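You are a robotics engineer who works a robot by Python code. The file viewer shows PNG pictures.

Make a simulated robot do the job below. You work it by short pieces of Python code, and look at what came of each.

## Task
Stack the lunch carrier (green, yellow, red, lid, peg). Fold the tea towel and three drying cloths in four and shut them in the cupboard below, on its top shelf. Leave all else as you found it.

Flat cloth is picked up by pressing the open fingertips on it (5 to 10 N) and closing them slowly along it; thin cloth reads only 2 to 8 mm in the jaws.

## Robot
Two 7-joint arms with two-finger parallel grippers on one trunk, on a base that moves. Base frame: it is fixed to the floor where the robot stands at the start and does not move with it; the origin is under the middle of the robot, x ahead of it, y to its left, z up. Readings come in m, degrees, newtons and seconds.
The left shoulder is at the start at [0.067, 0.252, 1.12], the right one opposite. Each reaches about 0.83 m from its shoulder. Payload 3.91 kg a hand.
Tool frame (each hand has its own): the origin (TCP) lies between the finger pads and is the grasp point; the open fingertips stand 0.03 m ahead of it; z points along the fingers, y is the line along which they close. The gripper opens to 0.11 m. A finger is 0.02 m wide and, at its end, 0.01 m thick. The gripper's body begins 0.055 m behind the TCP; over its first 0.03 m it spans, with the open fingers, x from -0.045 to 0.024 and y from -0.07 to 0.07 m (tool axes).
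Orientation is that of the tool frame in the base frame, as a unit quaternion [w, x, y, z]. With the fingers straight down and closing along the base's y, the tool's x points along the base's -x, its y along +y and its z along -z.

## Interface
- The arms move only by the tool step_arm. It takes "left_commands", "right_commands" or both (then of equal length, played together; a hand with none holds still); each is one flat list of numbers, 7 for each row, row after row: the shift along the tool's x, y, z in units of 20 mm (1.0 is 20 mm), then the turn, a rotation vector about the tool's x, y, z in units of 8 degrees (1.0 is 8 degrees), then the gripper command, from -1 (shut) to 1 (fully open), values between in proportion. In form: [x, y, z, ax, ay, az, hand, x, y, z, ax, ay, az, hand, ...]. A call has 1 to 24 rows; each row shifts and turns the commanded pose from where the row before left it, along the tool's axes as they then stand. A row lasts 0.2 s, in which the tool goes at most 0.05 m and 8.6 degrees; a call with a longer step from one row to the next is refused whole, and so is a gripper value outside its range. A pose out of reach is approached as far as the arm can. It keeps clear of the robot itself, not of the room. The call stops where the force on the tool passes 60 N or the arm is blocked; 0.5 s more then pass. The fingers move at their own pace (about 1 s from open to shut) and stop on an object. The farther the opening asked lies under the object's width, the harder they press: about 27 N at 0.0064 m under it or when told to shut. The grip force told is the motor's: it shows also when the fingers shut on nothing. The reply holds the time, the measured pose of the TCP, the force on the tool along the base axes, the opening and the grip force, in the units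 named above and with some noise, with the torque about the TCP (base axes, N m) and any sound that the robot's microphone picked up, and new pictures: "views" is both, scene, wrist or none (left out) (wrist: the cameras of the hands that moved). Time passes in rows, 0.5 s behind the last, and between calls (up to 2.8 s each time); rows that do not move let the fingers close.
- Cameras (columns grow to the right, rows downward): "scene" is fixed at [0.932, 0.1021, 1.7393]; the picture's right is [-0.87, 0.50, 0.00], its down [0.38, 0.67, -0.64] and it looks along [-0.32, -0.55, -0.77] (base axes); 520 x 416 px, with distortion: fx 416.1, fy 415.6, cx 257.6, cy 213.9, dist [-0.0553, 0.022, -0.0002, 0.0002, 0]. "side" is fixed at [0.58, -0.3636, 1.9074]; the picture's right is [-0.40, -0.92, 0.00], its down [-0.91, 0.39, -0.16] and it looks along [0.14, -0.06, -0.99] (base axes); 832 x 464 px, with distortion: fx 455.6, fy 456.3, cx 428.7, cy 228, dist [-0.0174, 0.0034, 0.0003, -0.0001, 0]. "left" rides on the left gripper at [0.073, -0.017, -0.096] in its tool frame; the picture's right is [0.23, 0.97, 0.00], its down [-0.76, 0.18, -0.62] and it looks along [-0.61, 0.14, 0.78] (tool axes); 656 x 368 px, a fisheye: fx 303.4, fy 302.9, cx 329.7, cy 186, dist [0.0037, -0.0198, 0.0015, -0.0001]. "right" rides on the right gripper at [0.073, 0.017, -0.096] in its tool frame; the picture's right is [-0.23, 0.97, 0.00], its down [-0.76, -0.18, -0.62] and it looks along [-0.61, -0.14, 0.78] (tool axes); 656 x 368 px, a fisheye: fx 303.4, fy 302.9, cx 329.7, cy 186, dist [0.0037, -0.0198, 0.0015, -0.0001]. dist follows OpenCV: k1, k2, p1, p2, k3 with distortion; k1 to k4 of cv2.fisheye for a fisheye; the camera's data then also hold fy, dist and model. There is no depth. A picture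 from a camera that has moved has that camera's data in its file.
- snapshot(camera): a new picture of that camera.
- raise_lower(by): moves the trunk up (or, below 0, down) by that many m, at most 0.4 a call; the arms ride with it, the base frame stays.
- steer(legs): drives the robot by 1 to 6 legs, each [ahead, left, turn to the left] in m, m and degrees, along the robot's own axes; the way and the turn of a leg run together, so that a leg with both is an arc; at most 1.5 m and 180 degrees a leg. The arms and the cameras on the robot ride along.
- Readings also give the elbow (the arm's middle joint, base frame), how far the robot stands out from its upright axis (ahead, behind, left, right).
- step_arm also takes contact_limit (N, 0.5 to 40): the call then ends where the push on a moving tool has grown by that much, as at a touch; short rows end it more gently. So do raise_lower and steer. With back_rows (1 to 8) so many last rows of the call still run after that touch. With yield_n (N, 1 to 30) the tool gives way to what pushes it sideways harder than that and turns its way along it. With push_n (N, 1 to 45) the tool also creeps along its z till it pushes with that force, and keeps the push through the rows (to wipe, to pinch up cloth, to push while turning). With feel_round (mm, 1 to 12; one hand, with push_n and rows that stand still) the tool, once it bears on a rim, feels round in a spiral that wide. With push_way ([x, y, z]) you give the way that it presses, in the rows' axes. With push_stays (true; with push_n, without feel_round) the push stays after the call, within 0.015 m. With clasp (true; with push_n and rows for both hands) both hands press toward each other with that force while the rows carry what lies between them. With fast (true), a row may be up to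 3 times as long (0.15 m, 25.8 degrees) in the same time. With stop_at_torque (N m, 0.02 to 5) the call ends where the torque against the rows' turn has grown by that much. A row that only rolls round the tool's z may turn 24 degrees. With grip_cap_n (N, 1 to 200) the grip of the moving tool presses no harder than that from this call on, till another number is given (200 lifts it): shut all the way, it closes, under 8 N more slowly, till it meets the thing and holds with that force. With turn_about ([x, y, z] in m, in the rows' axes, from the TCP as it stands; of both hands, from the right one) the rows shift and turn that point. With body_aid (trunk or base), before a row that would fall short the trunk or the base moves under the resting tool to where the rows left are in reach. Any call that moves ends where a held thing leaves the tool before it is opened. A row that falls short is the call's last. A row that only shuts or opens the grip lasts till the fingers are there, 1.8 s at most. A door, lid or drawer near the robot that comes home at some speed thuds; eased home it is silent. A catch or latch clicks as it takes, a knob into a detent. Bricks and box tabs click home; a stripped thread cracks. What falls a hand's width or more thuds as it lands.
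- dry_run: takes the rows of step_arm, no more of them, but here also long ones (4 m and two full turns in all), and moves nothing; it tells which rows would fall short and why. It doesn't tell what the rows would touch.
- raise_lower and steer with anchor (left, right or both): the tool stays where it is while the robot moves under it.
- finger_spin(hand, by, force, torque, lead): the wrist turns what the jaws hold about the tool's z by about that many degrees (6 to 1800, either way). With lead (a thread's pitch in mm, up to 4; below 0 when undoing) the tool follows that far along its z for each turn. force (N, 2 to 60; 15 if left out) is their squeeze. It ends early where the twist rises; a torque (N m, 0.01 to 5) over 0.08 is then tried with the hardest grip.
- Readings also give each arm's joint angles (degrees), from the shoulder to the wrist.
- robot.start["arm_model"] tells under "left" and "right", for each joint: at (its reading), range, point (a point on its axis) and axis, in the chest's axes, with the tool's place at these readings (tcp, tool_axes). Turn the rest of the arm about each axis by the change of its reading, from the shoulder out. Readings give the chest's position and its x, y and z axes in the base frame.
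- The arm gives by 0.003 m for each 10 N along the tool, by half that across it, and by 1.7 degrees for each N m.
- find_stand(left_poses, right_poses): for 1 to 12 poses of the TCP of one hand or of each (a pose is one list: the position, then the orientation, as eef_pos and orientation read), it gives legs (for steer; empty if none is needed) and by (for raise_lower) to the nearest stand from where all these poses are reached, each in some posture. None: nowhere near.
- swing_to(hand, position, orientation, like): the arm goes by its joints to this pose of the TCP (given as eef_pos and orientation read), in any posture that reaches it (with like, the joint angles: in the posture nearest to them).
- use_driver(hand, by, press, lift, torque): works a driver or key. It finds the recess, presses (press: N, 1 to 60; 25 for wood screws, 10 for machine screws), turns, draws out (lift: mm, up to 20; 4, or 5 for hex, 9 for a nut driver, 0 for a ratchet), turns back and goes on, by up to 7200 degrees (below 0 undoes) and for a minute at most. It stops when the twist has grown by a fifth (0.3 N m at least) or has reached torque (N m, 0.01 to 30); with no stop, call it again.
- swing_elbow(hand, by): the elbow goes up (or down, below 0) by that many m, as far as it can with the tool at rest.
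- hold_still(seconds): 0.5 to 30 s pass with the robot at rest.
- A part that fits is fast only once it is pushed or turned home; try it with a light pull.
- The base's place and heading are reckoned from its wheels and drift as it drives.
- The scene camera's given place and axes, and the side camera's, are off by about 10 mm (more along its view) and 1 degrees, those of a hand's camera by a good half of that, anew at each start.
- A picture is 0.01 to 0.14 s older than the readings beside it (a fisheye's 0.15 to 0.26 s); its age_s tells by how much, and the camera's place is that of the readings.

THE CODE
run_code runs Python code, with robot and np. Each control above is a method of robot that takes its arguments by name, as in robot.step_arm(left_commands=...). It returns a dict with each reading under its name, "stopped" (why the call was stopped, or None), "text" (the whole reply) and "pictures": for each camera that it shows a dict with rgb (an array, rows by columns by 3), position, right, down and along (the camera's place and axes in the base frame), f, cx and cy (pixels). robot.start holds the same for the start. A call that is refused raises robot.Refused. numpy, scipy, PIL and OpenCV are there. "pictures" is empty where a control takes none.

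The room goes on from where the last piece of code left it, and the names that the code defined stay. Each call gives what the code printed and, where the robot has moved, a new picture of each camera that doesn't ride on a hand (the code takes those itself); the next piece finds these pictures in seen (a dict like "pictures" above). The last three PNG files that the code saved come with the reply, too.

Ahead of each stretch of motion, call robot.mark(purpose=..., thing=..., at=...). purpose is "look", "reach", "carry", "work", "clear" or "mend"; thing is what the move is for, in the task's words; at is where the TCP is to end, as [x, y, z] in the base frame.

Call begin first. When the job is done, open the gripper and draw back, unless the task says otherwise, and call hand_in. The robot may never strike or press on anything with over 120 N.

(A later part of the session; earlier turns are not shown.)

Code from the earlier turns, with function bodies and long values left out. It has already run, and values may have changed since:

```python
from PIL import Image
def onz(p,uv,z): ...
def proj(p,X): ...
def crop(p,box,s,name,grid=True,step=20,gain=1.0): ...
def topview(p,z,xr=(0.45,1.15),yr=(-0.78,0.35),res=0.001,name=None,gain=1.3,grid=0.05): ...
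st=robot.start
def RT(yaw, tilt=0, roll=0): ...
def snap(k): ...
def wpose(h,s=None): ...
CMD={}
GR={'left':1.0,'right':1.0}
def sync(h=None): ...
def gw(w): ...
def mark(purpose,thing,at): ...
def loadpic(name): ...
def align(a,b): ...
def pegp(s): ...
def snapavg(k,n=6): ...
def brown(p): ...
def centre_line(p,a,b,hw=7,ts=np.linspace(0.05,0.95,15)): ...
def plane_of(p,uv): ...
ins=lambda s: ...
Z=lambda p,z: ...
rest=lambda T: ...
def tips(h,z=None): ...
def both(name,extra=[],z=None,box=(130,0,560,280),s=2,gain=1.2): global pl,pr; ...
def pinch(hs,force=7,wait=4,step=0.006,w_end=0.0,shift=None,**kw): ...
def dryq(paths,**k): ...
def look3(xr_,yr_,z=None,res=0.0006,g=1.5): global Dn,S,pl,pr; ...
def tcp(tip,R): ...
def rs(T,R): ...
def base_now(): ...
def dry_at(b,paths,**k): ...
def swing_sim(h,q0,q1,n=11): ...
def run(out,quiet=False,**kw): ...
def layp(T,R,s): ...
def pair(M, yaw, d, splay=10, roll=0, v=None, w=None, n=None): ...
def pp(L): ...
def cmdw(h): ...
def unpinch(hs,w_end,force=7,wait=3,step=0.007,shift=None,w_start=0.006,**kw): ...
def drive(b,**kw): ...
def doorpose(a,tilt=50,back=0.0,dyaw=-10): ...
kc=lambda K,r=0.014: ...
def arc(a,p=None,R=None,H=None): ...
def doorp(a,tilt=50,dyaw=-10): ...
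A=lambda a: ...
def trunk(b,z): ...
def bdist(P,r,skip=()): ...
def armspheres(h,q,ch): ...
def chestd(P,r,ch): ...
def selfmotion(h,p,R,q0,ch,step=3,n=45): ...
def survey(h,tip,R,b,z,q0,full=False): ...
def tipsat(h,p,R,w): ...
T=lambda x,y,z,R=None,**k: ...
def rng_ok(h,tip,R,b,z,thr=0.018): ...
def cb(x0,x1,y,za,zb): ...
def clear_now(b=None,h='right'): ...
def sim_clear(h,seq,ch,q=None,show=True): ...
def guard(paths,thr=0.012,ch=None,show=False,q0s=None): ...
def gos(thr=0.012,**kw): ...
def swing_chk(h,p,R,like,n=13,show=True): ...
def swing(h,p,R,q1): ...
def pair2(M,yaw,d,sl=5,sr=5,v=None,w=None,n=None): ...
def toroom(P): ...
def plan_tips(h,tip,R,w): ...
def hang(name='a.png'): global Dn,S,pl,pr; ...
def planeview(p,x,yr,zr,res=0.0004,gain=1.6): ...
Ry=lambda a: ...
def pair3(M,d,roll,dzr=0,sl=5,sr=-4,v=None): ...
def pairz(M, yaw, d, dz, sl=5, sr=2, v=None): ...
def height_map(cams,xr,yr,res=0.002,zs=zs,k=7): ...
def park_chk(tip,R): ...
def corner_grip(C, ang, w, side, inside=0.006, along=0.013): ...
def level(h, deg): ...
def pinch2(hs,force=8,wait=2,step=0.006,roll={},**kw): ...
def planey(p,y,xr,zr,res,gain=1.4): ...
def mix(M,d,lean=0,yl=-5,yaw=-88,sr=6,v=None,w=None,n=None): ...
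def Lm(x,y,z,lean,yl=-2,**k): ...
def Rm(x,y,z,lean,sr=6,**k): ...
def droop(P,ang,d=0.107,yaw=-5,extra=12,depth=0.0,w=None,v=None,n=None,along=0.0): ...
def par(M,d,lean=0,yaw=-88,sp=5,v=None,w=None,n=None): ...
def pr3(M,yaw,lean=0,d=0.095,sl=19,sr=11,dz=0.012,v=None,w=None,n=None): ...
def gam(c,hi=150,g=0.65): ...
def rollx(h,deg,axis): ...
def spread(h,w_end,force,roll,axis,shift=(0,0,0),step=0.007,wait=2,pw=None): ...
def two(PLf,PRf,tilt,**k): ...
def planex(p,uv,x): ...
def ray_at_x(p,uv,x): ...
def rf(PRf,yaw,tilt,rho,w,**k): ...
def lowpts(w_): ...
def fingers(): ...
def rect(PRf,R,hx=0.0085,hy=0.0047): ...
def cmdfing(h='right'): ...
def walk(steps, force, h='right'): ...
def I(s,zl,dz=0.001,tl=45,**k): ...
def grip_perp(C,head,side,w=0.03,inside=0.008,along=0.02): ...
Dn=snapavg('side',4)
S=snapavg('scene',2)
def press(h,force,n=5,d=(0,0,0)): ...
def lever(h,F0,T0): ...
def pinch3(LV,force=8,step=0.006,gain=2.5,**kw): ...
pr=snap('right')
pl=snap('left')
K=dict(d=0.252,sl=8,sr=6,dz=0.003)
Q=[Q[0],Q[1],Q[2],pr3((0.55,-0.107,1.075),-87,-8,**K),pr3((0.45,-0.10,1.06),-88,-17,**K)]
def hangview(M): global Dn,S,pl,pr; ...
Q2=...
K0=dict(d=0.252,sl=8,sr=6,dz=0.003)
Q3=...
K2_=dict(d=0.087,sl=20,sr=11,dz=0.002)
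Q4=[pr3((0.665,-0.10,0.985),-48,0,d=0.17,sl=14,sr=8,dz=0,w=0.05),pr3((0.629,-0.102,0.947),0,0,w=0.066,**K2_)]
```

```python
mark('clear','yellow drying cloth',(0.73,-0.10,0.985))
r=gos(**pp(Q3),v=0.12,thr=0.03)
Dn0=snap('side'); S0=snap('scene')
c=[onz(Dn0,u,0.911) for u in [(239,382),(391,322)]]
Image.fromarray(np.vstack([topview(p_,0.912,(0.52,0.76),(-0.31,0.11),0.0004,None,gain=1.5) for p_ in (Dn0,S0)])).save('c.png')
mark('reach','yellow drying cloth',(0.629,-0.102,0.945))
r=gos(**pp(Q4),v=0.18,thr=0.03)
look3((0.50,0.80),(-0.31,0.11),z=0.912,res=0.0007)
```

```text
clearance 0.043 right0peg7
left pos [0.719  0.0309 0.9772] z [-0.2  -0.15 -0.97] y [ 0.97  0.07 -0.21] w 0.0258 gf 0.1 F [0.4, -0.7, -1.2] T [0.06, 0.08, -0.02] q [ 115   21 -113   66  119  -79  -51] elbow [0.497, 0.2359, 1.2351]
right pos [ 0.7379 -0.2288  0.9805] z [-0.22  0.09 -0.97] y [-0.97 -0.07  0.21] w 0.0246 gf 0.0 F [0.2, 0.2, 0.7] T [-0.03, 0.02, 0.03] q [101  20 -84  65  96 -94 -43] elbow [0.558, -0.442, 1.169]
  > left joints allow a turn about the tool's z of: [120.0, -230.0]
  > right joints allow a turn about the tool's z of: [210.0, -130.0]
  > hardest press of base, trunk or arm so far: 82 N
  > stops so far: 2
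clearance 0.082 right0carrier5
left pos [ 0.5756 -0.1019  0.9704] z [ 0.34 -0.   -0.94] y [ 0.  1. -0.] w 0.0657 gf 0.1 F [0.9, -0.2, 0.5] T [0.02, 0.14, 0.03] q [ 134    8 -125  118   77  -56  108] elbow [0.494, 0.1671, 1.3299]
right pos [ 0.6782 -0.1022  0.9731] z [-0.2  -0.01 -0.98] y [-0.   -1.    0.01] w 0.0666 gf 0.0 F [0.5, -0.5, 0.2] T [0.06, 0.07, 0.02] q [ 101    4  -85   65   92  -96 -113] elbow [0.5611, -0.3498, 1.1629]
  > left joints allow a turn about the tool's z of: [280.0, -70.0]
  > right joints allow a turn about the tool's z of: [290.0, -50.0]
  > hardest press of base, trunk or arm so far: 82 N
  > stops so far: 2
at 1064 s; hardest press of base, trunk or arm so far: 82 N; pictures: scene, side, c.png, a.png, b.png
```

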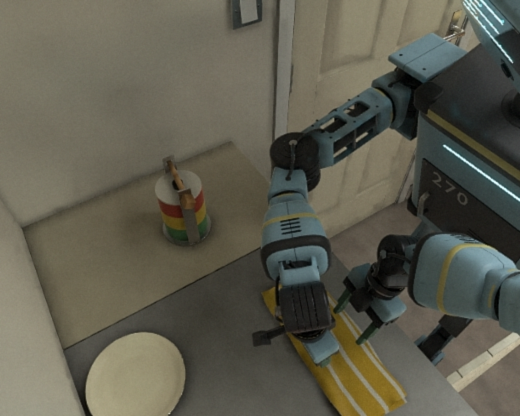

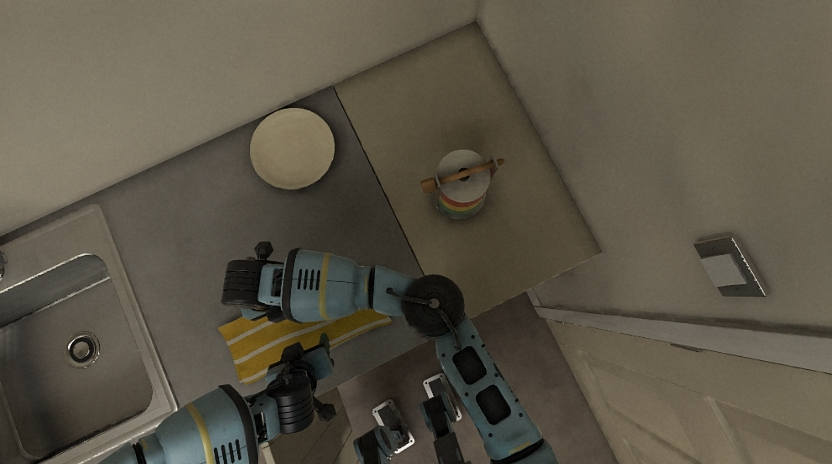

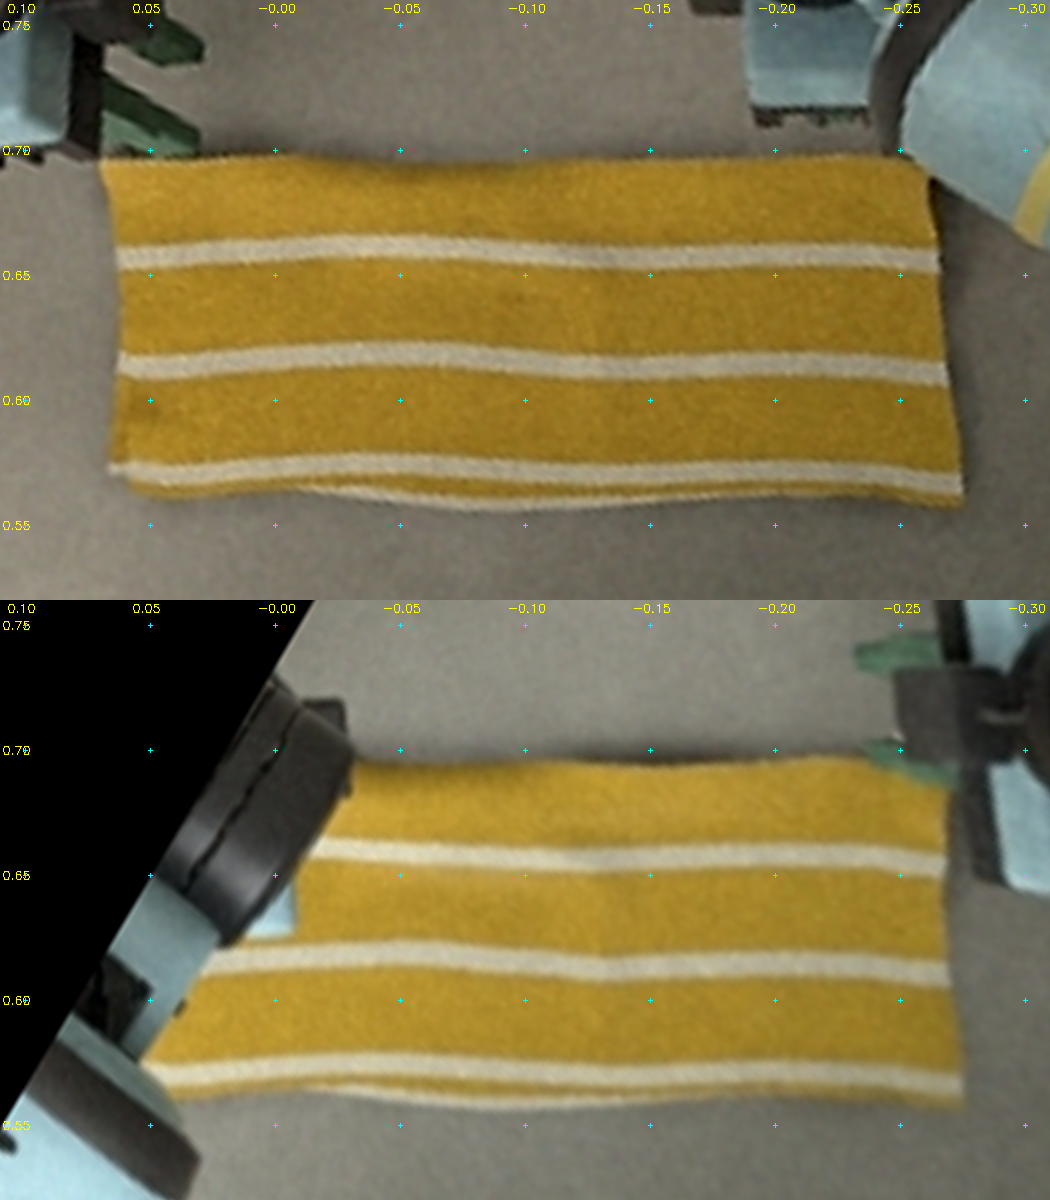

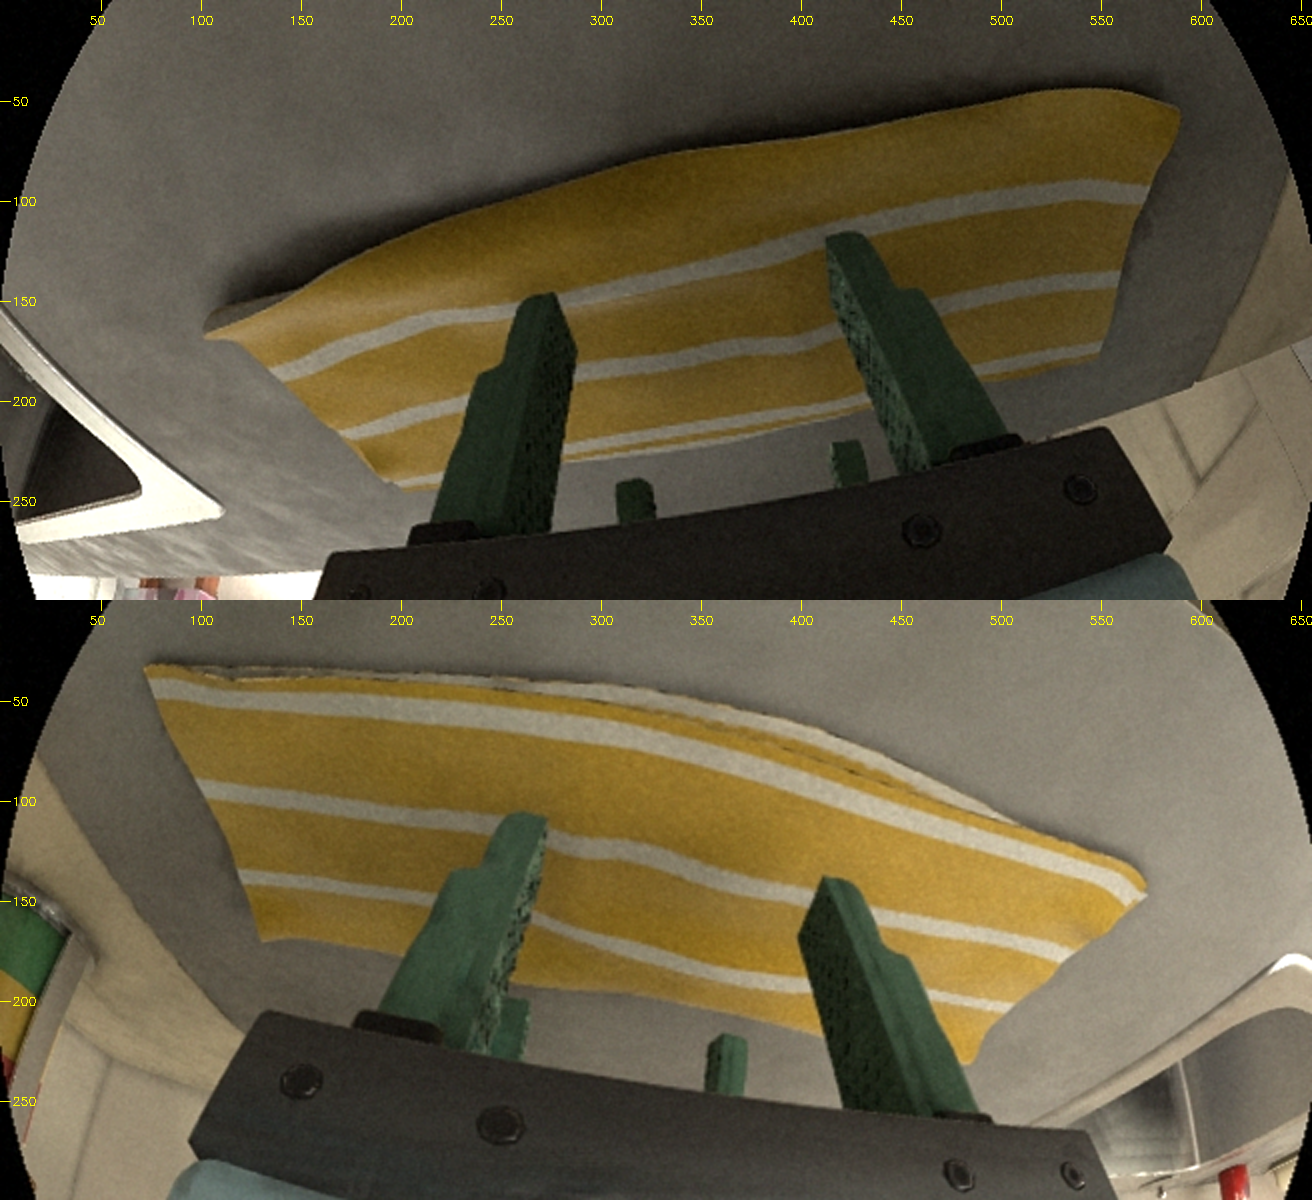

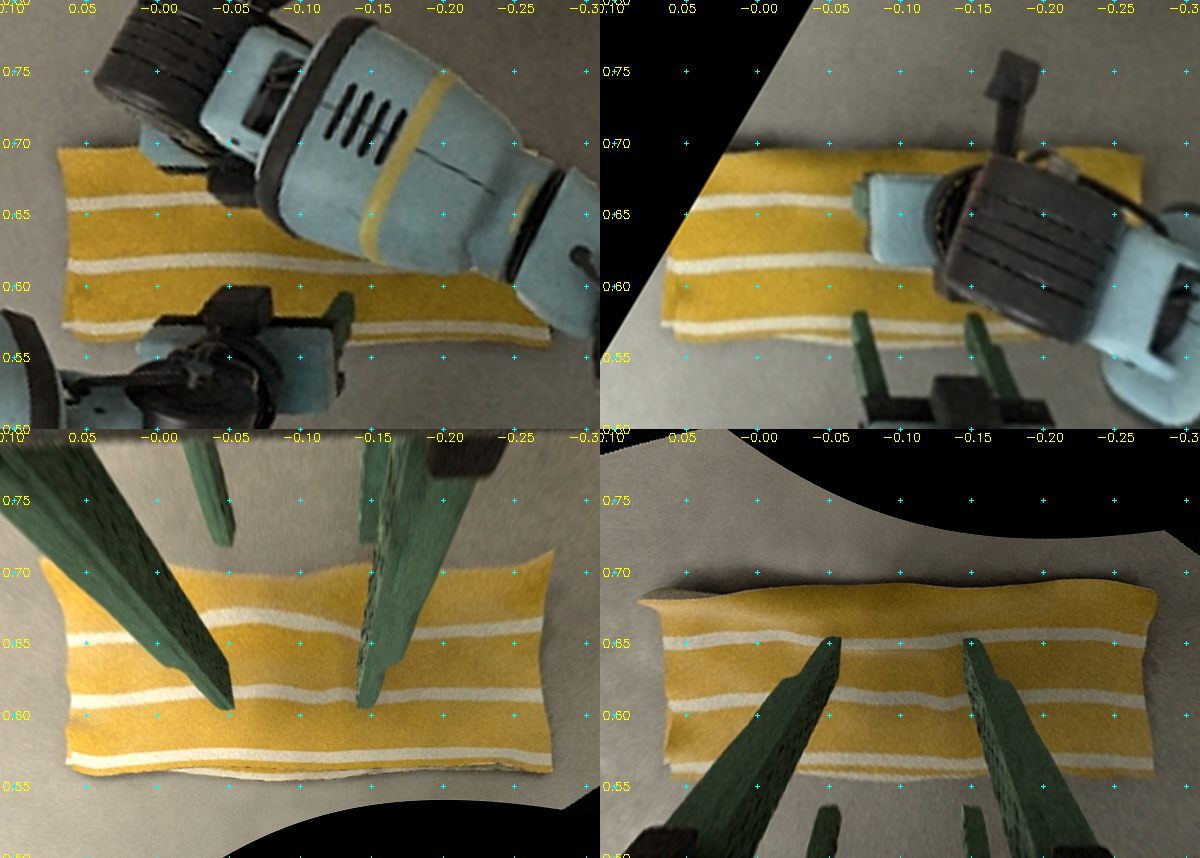

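```python
RL2=RT(1,20); RR2=RT(181,11)
r=gos(left=[T(0.589,-0.105,0.9195,RL2,w=0.066)],right=[T(0.671,-0.103,0.9215,RR2,w=0.066)],v=0.07)
FT={h:(np.array(st[h+'_ft_force']),np.array(st[h+'_torque'])) for h in('left','right')}
r=run({h:[(*CMD[h],GR[h])]*6 for h in('left','right')},push_n=8)
LV={h:lever(h,*FT[h]) for h in FT}
look3((0.50,0.80),(-0.31,0.11),z=0.912,res=0.0007)
```

```text
clearance 0.080 left0counter14
left pos [ 0.5785 -0.1053  0.9441] z [ 0.34 -0.   -0.94] y [-0.01  1.   -0.01] w 0.0657 gf 0.1 F [0.7, -0.5, 0.9] T [0.06, 0.12, 0.04] q [ 130    7 -127  116   73  -55  111] elbow [0.502, 0.1571, 1.3113]
right pos [ 0.6771 -0.1028  0.9464] z [-0.2  -0.01 -0.98] y [ 0.02 -1.    0.01] w 0.0657 gf 0.1 F [0.6, -0.4, 0.4] T [0.05, 0.08, 0.02] q [  99    3  -87   64   91  -93 -115] elbow [0.558, -0.3478, 1.152]
  > left joints allow a turn about the tool's z of: [190.0, -100.0]
  > right joints allow a turn about the tool's z of: [290.0, -50.0]
  > hardest press of base, trunk or arm so far: 82 N
  > stops so far: 2
left pos [ 0.5794 -0.1048  0.9429] z [ 0.34 -0.   -0.94] y [-0.01  1.   -0.  ] w 0.0657 gf 0.1 F [-0.9, -0.6, 8.5] T [0.13, 0.12, 0.06] q [ 130    7 -127  116   73  -55  110] elbow [0.5019, 0.1571, 1.31]
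right pos [ 0.6764 -0.1028  0.9451] z [-0.2  -0.01 -0.98] y [ 0.02 -1.    0.  ] w 0.0655 gf 0.0 F [0.5, -1.0, 7.5] T [0.17, 0.0, 0.0] q [  99    3  -87   64   90  -93 -115] elbow [0.5581, -0.3489, 1.1498]
  > left_mean force: [-0.46, -0.75, 6.3]
  > right_mean force: [0.92, -1.09, 7.14]
  > left joints allow a turn about the tool's z of: [180.0, -100.0]
  > right joints allow a turn about the tool's z of: [280.0, -50.0]
  > hardest press of base, trunk or arm so far: 82 N
  > stops so far: 2
left dF [-1.6 -0.1  7.6] dT [0.07 0.   0.02] lever along +y 0.0095 of 0.0378 tip z 0.9147
right dF [-0.1 -0.6  7.1] dT [ 0.12 -0.08 -0.02] lever along +y -0.0195 of 0.0377 tip z 0.9157
at 1067 s; hardest press of base, trunk or arm so far: 82 N; pictures: scene, side, a.png, b.png
```

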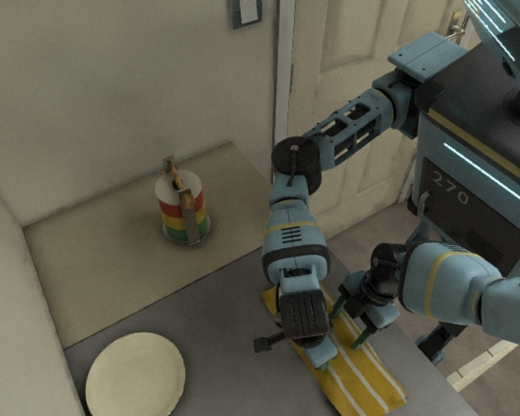

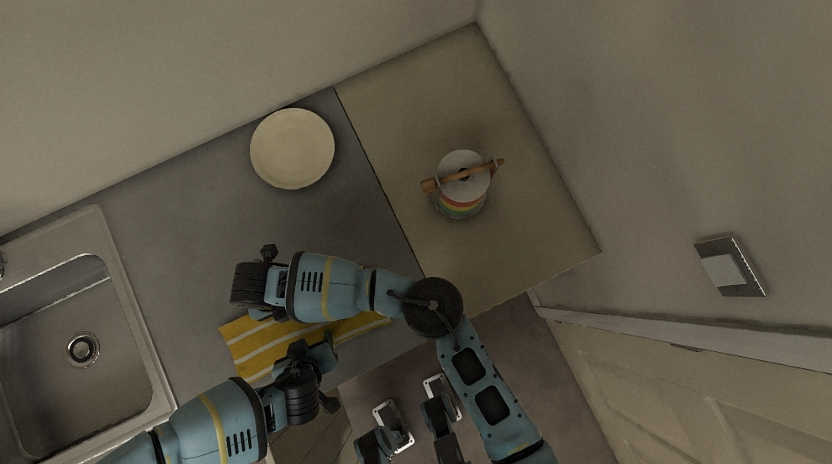

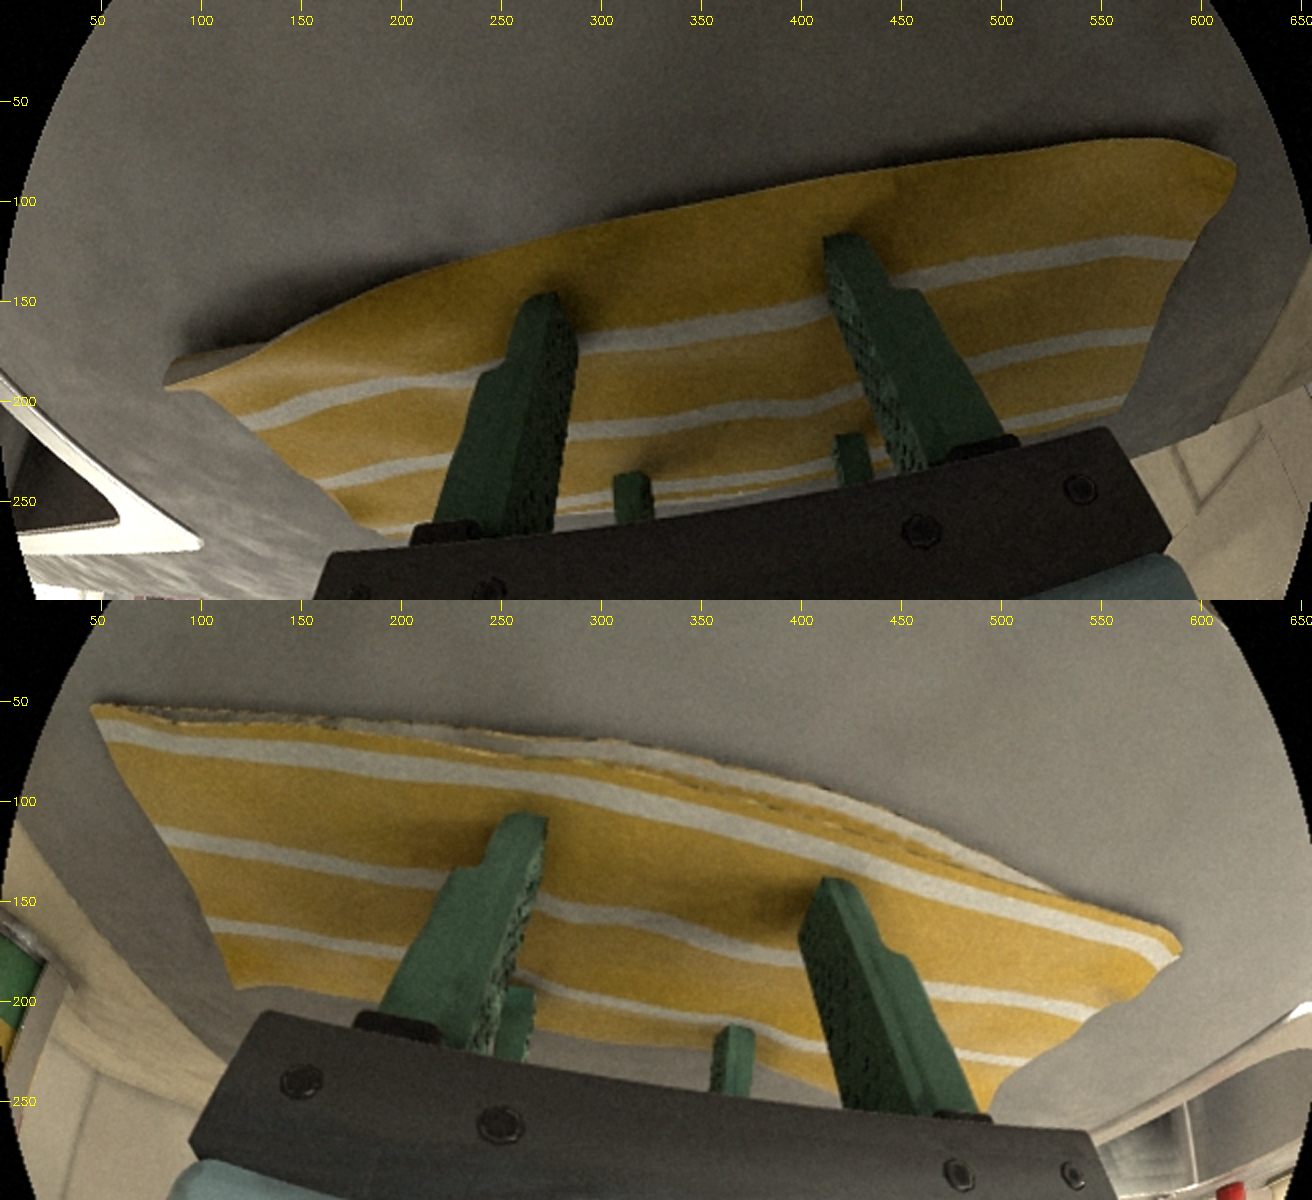

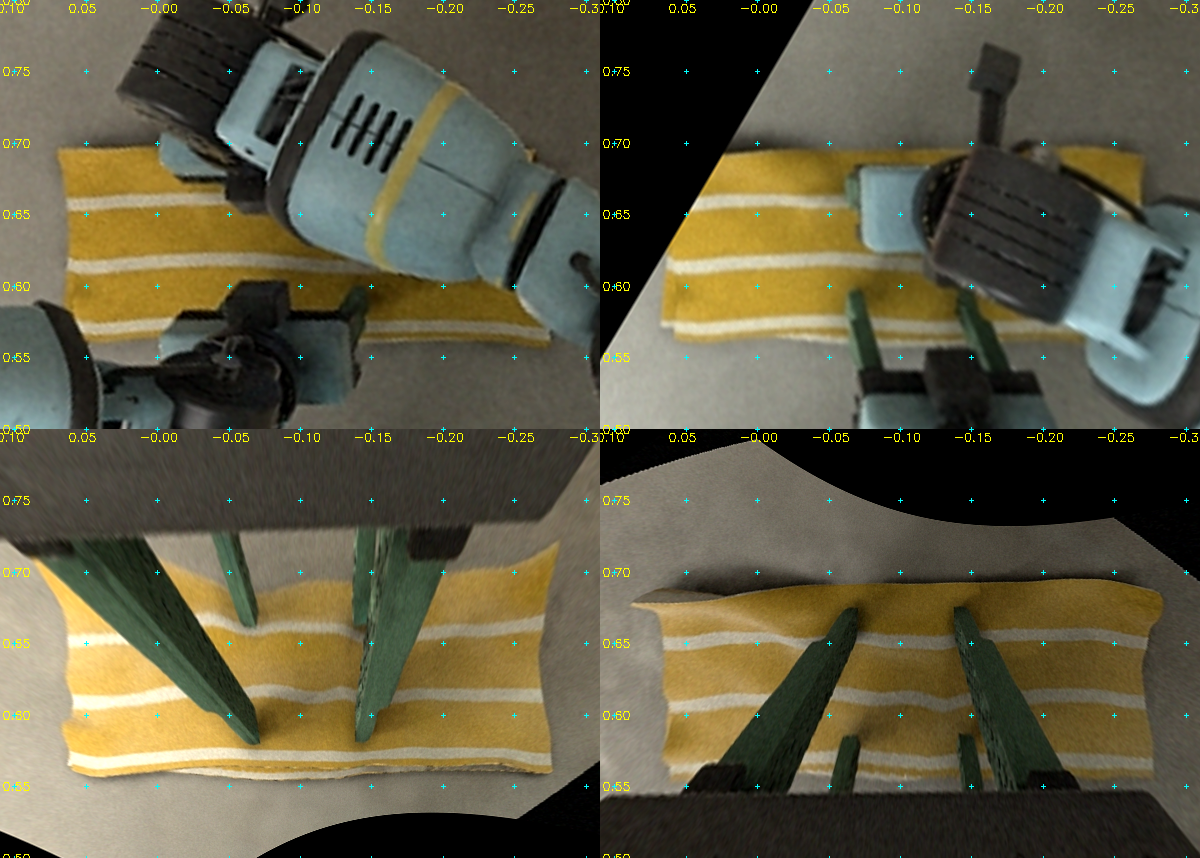

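```python
r=pinch3(LV,9,step=0.0066)
pa=snap('left'); pb=snap('right'); sync()
mark('work','yellow drying cloth',(0.63,-0.104,0.97))
pl_,Rl_=wpose('left'); tl_=pl_+0.03*Rl_[:,2]; pr_,Rr_=wpose('right'); tr_=pr_+0.03*Rr_[:,2]; print(tl_,tr_)
r=gos(left=[T(*(tl_+[0,0,0.002]),RL2,n=2),T(*(tl_+[0,0,0.03]),RL2)],right=[T(*(tr_+[0,0,0.002]),RR2,n=2),T(*(tr_+[0,0,0.03]),RR2)],v=0.05)
pr=snap('right'); pl=snap('left')
Image.fromarray(np.vstack([crop(p_,(60,20,640,220),2.2,None,step=50,gain=1.3) for p_ in (pa,pl,pr)])).save('a.png')
```

```text
left pos [ 0.5805 -0.1056  0.9427] z [ 0.35  0.01 -0.94] y [-0.02  1.    0.  ] w 0.0041 gf 27.3 F [1.4, 0.7, 10.7] T [0.1, 0.11, 0.03] q [ 129    6 -126  116   72  -56  111] elbow [0.503, 0.1559, 1.307]
right pos [ 0.6756 -0.1023  0.945 ] z [-0.2   0.   -0.98] y [ 0.01 -1.   -0.01] w 0.0056 gf 4.3 F [-0.8, -0.2, 8.3] T [0.01, 0.08, 0.02] q [  98    4  -86   64   90  -93 -115] elbow [0.5581, -0.3501, 1.1481]
  > left_mean force: [0.91, -0.12, 9.76]
  > right_mean force: [-0.15, 0.02, 9.18]
  > left joints allow a turn about the tool's z of: [180.0, -100.0]
  > right joints allow a turn about the tool's z of: [280.0, -50.0]
  > hardest press of base, trunk or arm so far: 82 N
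  > stops so far: 2
[ 0.5909 -0.1053  0.9146] [ 0.6697 -0.1021  0.9156]
clearance 0.075 left0counter14
left pos [ 0.5812 -0.1045  0.9688] z [ 0.34  0.   -0.94] y [-0.02  1.   -0.  ] w 0.0041 gf 26.8 F [0.8, 0.1, 0.6] T [0.02, 0.02, 0.02] q [ 132    8 -124  117   77  -58  107] elbow [0.4959, 0.166, 1.323]
right pos [ 0.6754 -0.1029  0.9714] z [-0.19 -0.01 -0.98] y [ 0.02 -1.    0.  ] w 0.0034 gf 27.1 F [-0.1, -0.5, 0.1] T [0.05, 0.09, 0.0] q [ 100    4  -85   66   91  -95 -114] elbow [0.5599, -0.352, 1.1612]
  > left joints allow a turn about the tool's z of: [280.0, -70.0]
  > right joints allow a turn about the tool's z of: [290.0, -50.0]
  > hardest press of base, trunk or arm so far: 82 N
  > stops so far: 2
at 1078 s; hardest press of base, trunk or arm so far: 82 N; pictures: scene, side, a.png
```

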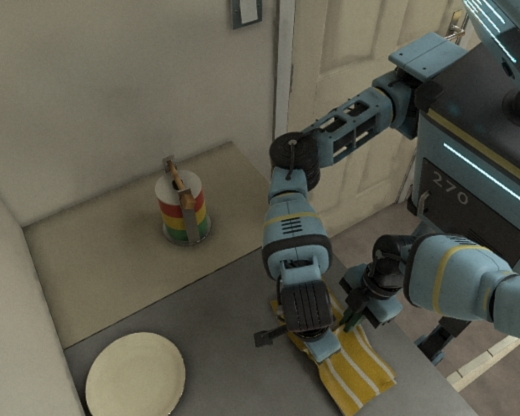

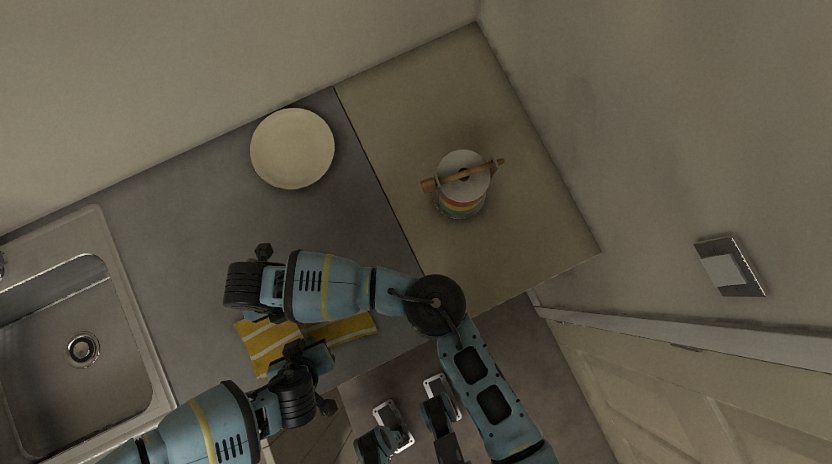

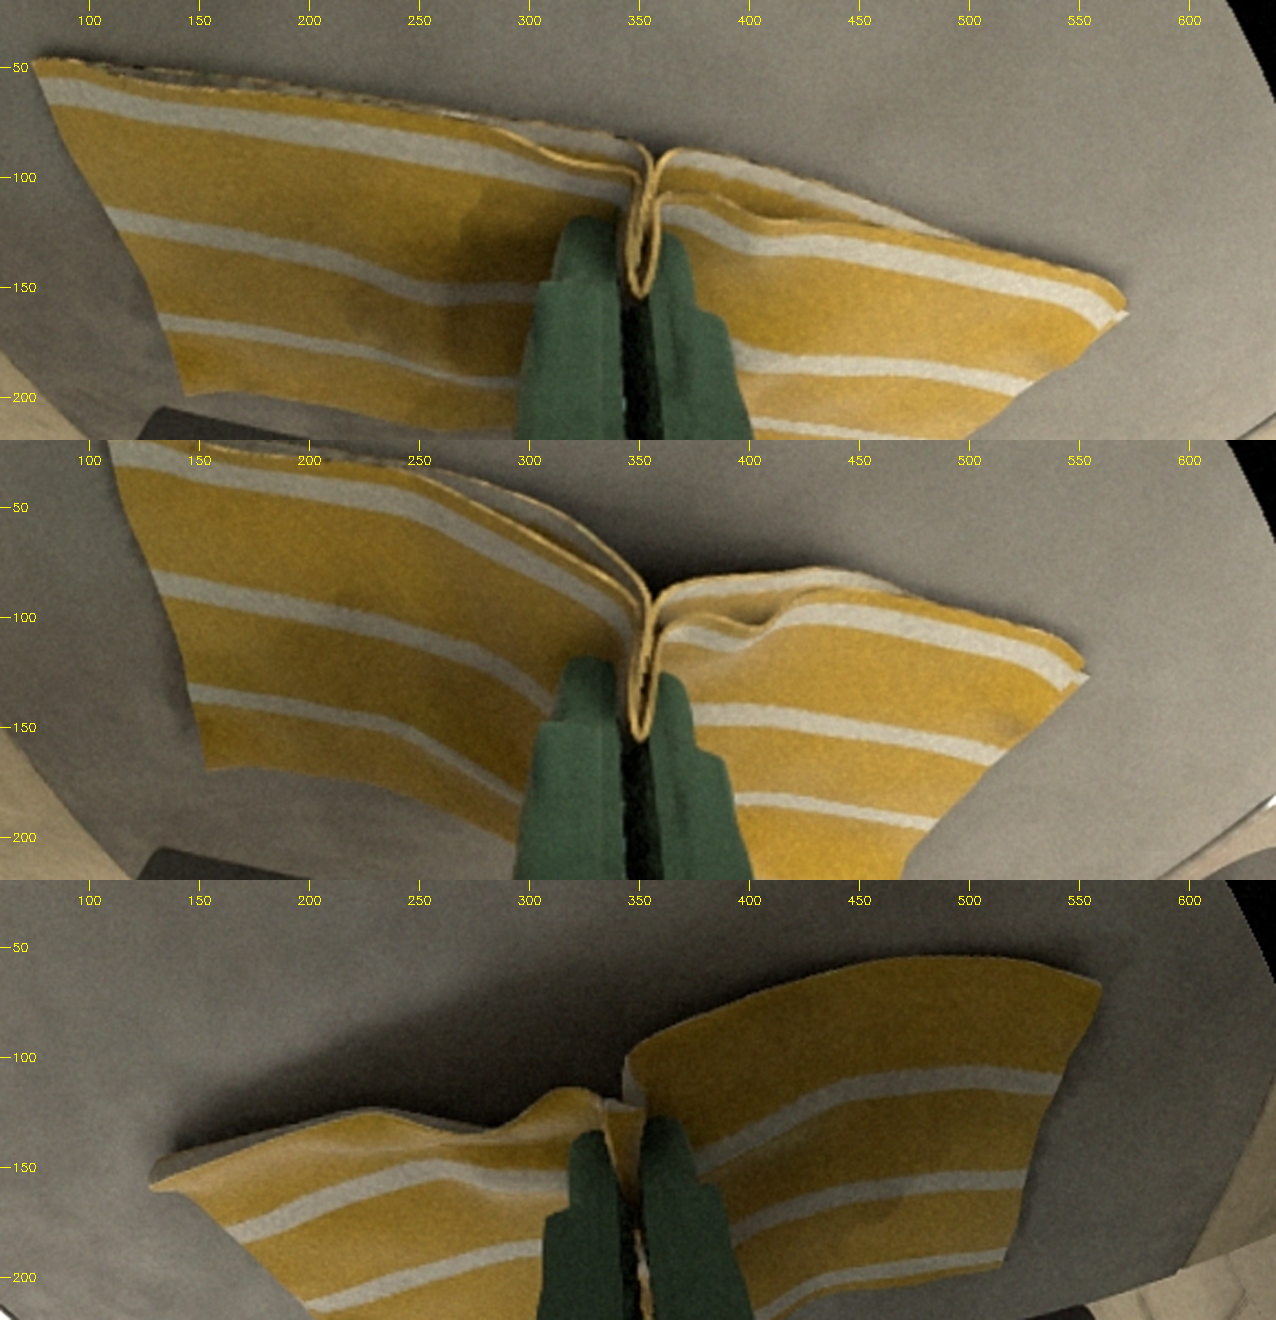

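```python
K=dict(d=0.080,sl=20,sr=11,dz=0.002)
P1=[pr3((0.630,-0.104,1.06),1,0,v=0.1,**K),pr3((0.555,-0.112,1.085),-45,-6,**K),pr3((0.447,-0.12,1.075),-88,-17,**K)]
P2=[pr3((0.447,-0.12,0.99),-88,-21,**K),pr3((0.50,-0.12,0.955),-88,-27,v=0.09,**K),pr3((0.545,-0.12,0.937),-88,-30,v=0.08,**K),pr3((0.578,-0.12,0.925),-88,-30,v=0.06,**K)]
print(dryq(pp(P1+P2))); print(guard(pp(P1+P2),0.03))
mark('work','yellow drying cloth',(0.595,-0.12,0.95))
r=gos(**pp(P1),v=0.14)
hangview((0.45,-0.12,1.0))
```

```text
every row is in reach
(np.float64(0.0506138703172773), 'left6counter13')
clearance 0.111 right0carrier4
left pos [ 0.4549 -0.0688  1.098 ] z [-0.27 -0.36 -0.89] y [ 0.95  0.03 -0.3 ] w 0.0039 gf 27.4 F [0.5, -5.0, -0.8] T [0.0, 0.08, 0.02] q [127  38 -98 128 124 -65  -7] elbow [0.438, 0.319, 1.292]
right pos [ 0.4576 -0.1657  1.1003] z [-0.3   0.18 -0.94] y [-0.95 -0.04  0.3 ] w 0.0032 gf 26.7 F [0.2, 3.8, 0.2] T [0.07, 0.0, 0.04] q [114  27 -82 124 115 -82  12] elbow [0.548, -0.485, 1.2409]
  > left joints allow a turn about the tool's z of: [180.0, -210.0]
  > right joints allow a turn about the tool's z of: [200.0, -190.0]
  > hardest press of base, trunk or arm so far: 82 N
  > stops so far: 2
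at 1083 s; hardest press of base, trunk or arm so far: 82 N; pictures: scene, side, a.png, b.png
```

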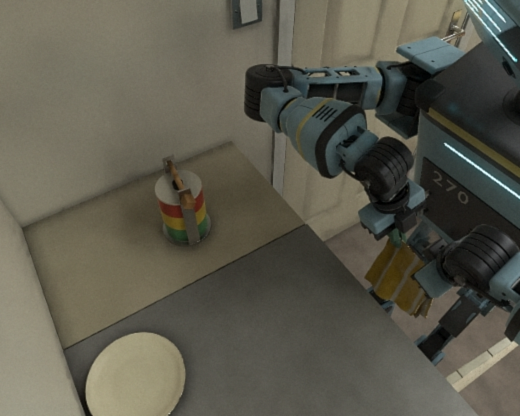

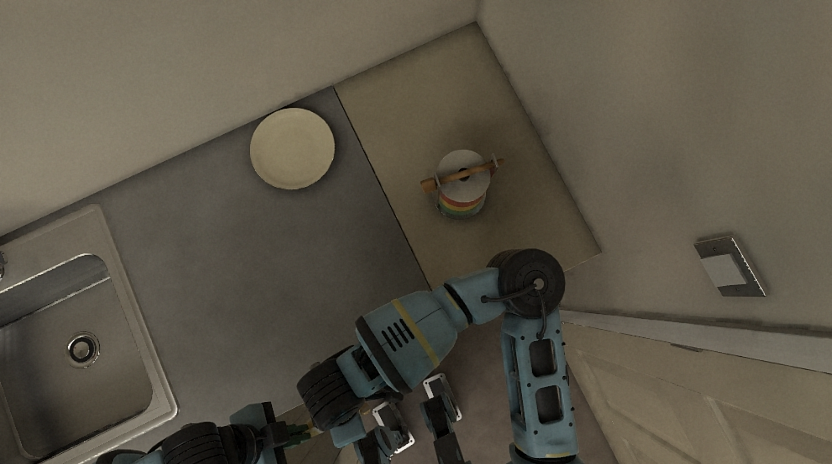

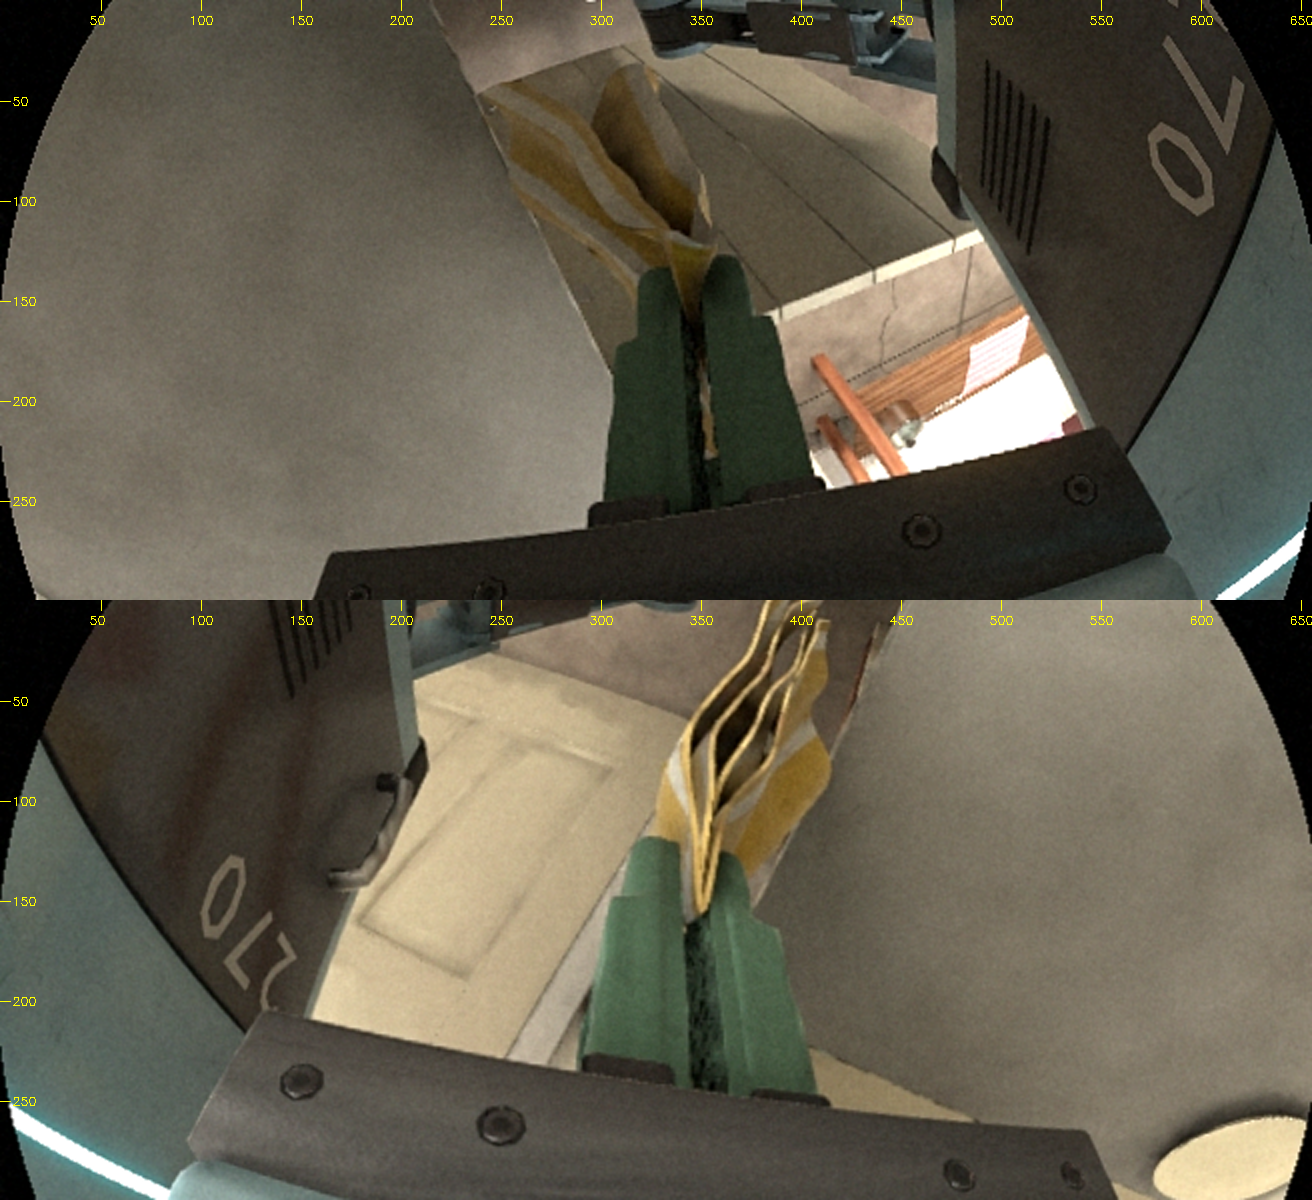

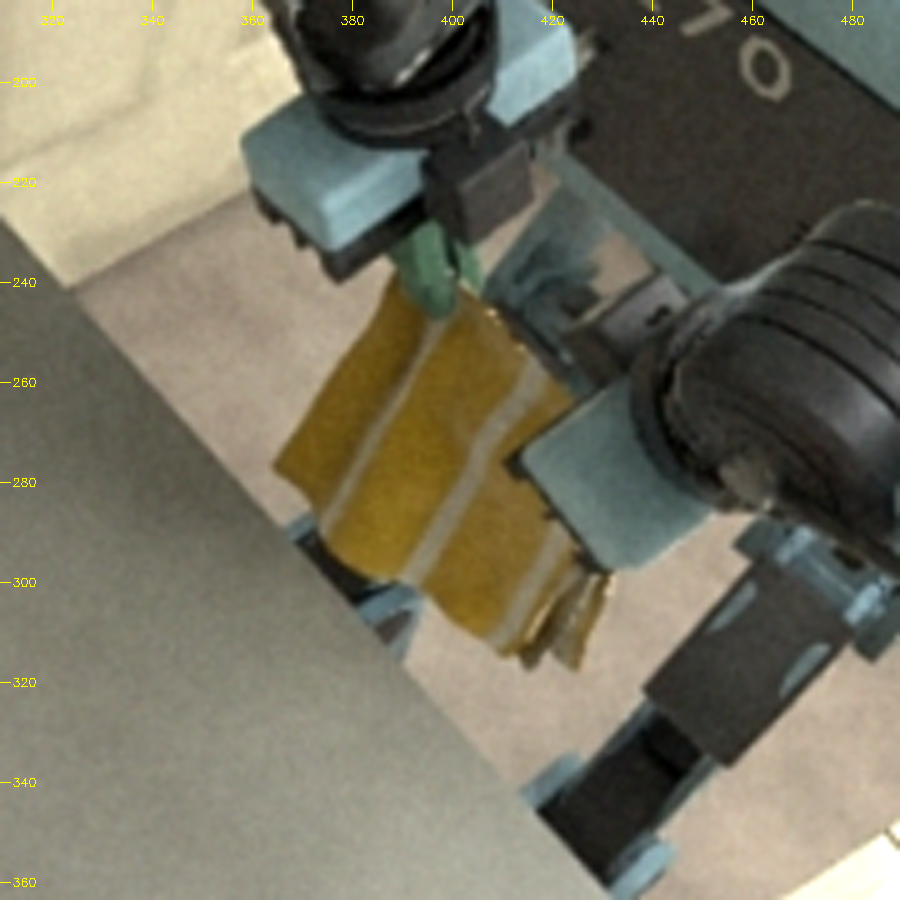

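```python
K=dict(d=0.0775,sl=20,sr=11,dz=0.002)
P2=[pr3((0.444,-0.12,0.99),-88,-21,**K),pr3((0.50,-0.12,0.955),-88,-27,v=0.09,**K),pr3((0.545,-0.12,0.937),-88,-30,v=0.08,**K),pr3((0.578,-0.12,0.925),-88,-30,v=0.06,**K)]
r=gos(**pp(P2),v=0.12,thr=0.03)
look3((0.40,0.68),(-0.28,0.06),z=0.910,res=0.0006)
```

```text
clearance 0.051 left3counter13
left pos [ 0.59   -0.07    0.9442] z [-0.47 -0.36 -0.81] y [ 0.86  0.03 -0.51] w 0.0041 gf 26.9 F [0.2, -3.8, 0.7] T [0.01, 0.17, -0.04] q [ 105   24 -104   86  126  -74  -35] elbow [0.4911, 0.2509, 1.18]
right pos [ 0.5952 -0.1651  0.9488] z [-0.5   0.17 -0.85] y [-0.86 -0.03  0.5 ] w 0.0034 gf 27.5 F [-0.4, 2.9, 5.9] T [-0.1, 0.11, 0.06] q [ 97  21 -90  85 112 -87 -23] elbow [0.5521, -0.4531, 1.1439]
  > left joints allow a turn about the tool's z of: [140.0, -230.0]
  > right joints allow a turn about the tool's z of: [220.0, -150.0]
  > hardest press of base, trunk or arm so far: 82 N
  > stops so far: 2
at 1087 s; hardest press of base, trunk or arm so far: 82 N; pictures: scene, side, a.png, b.png
```

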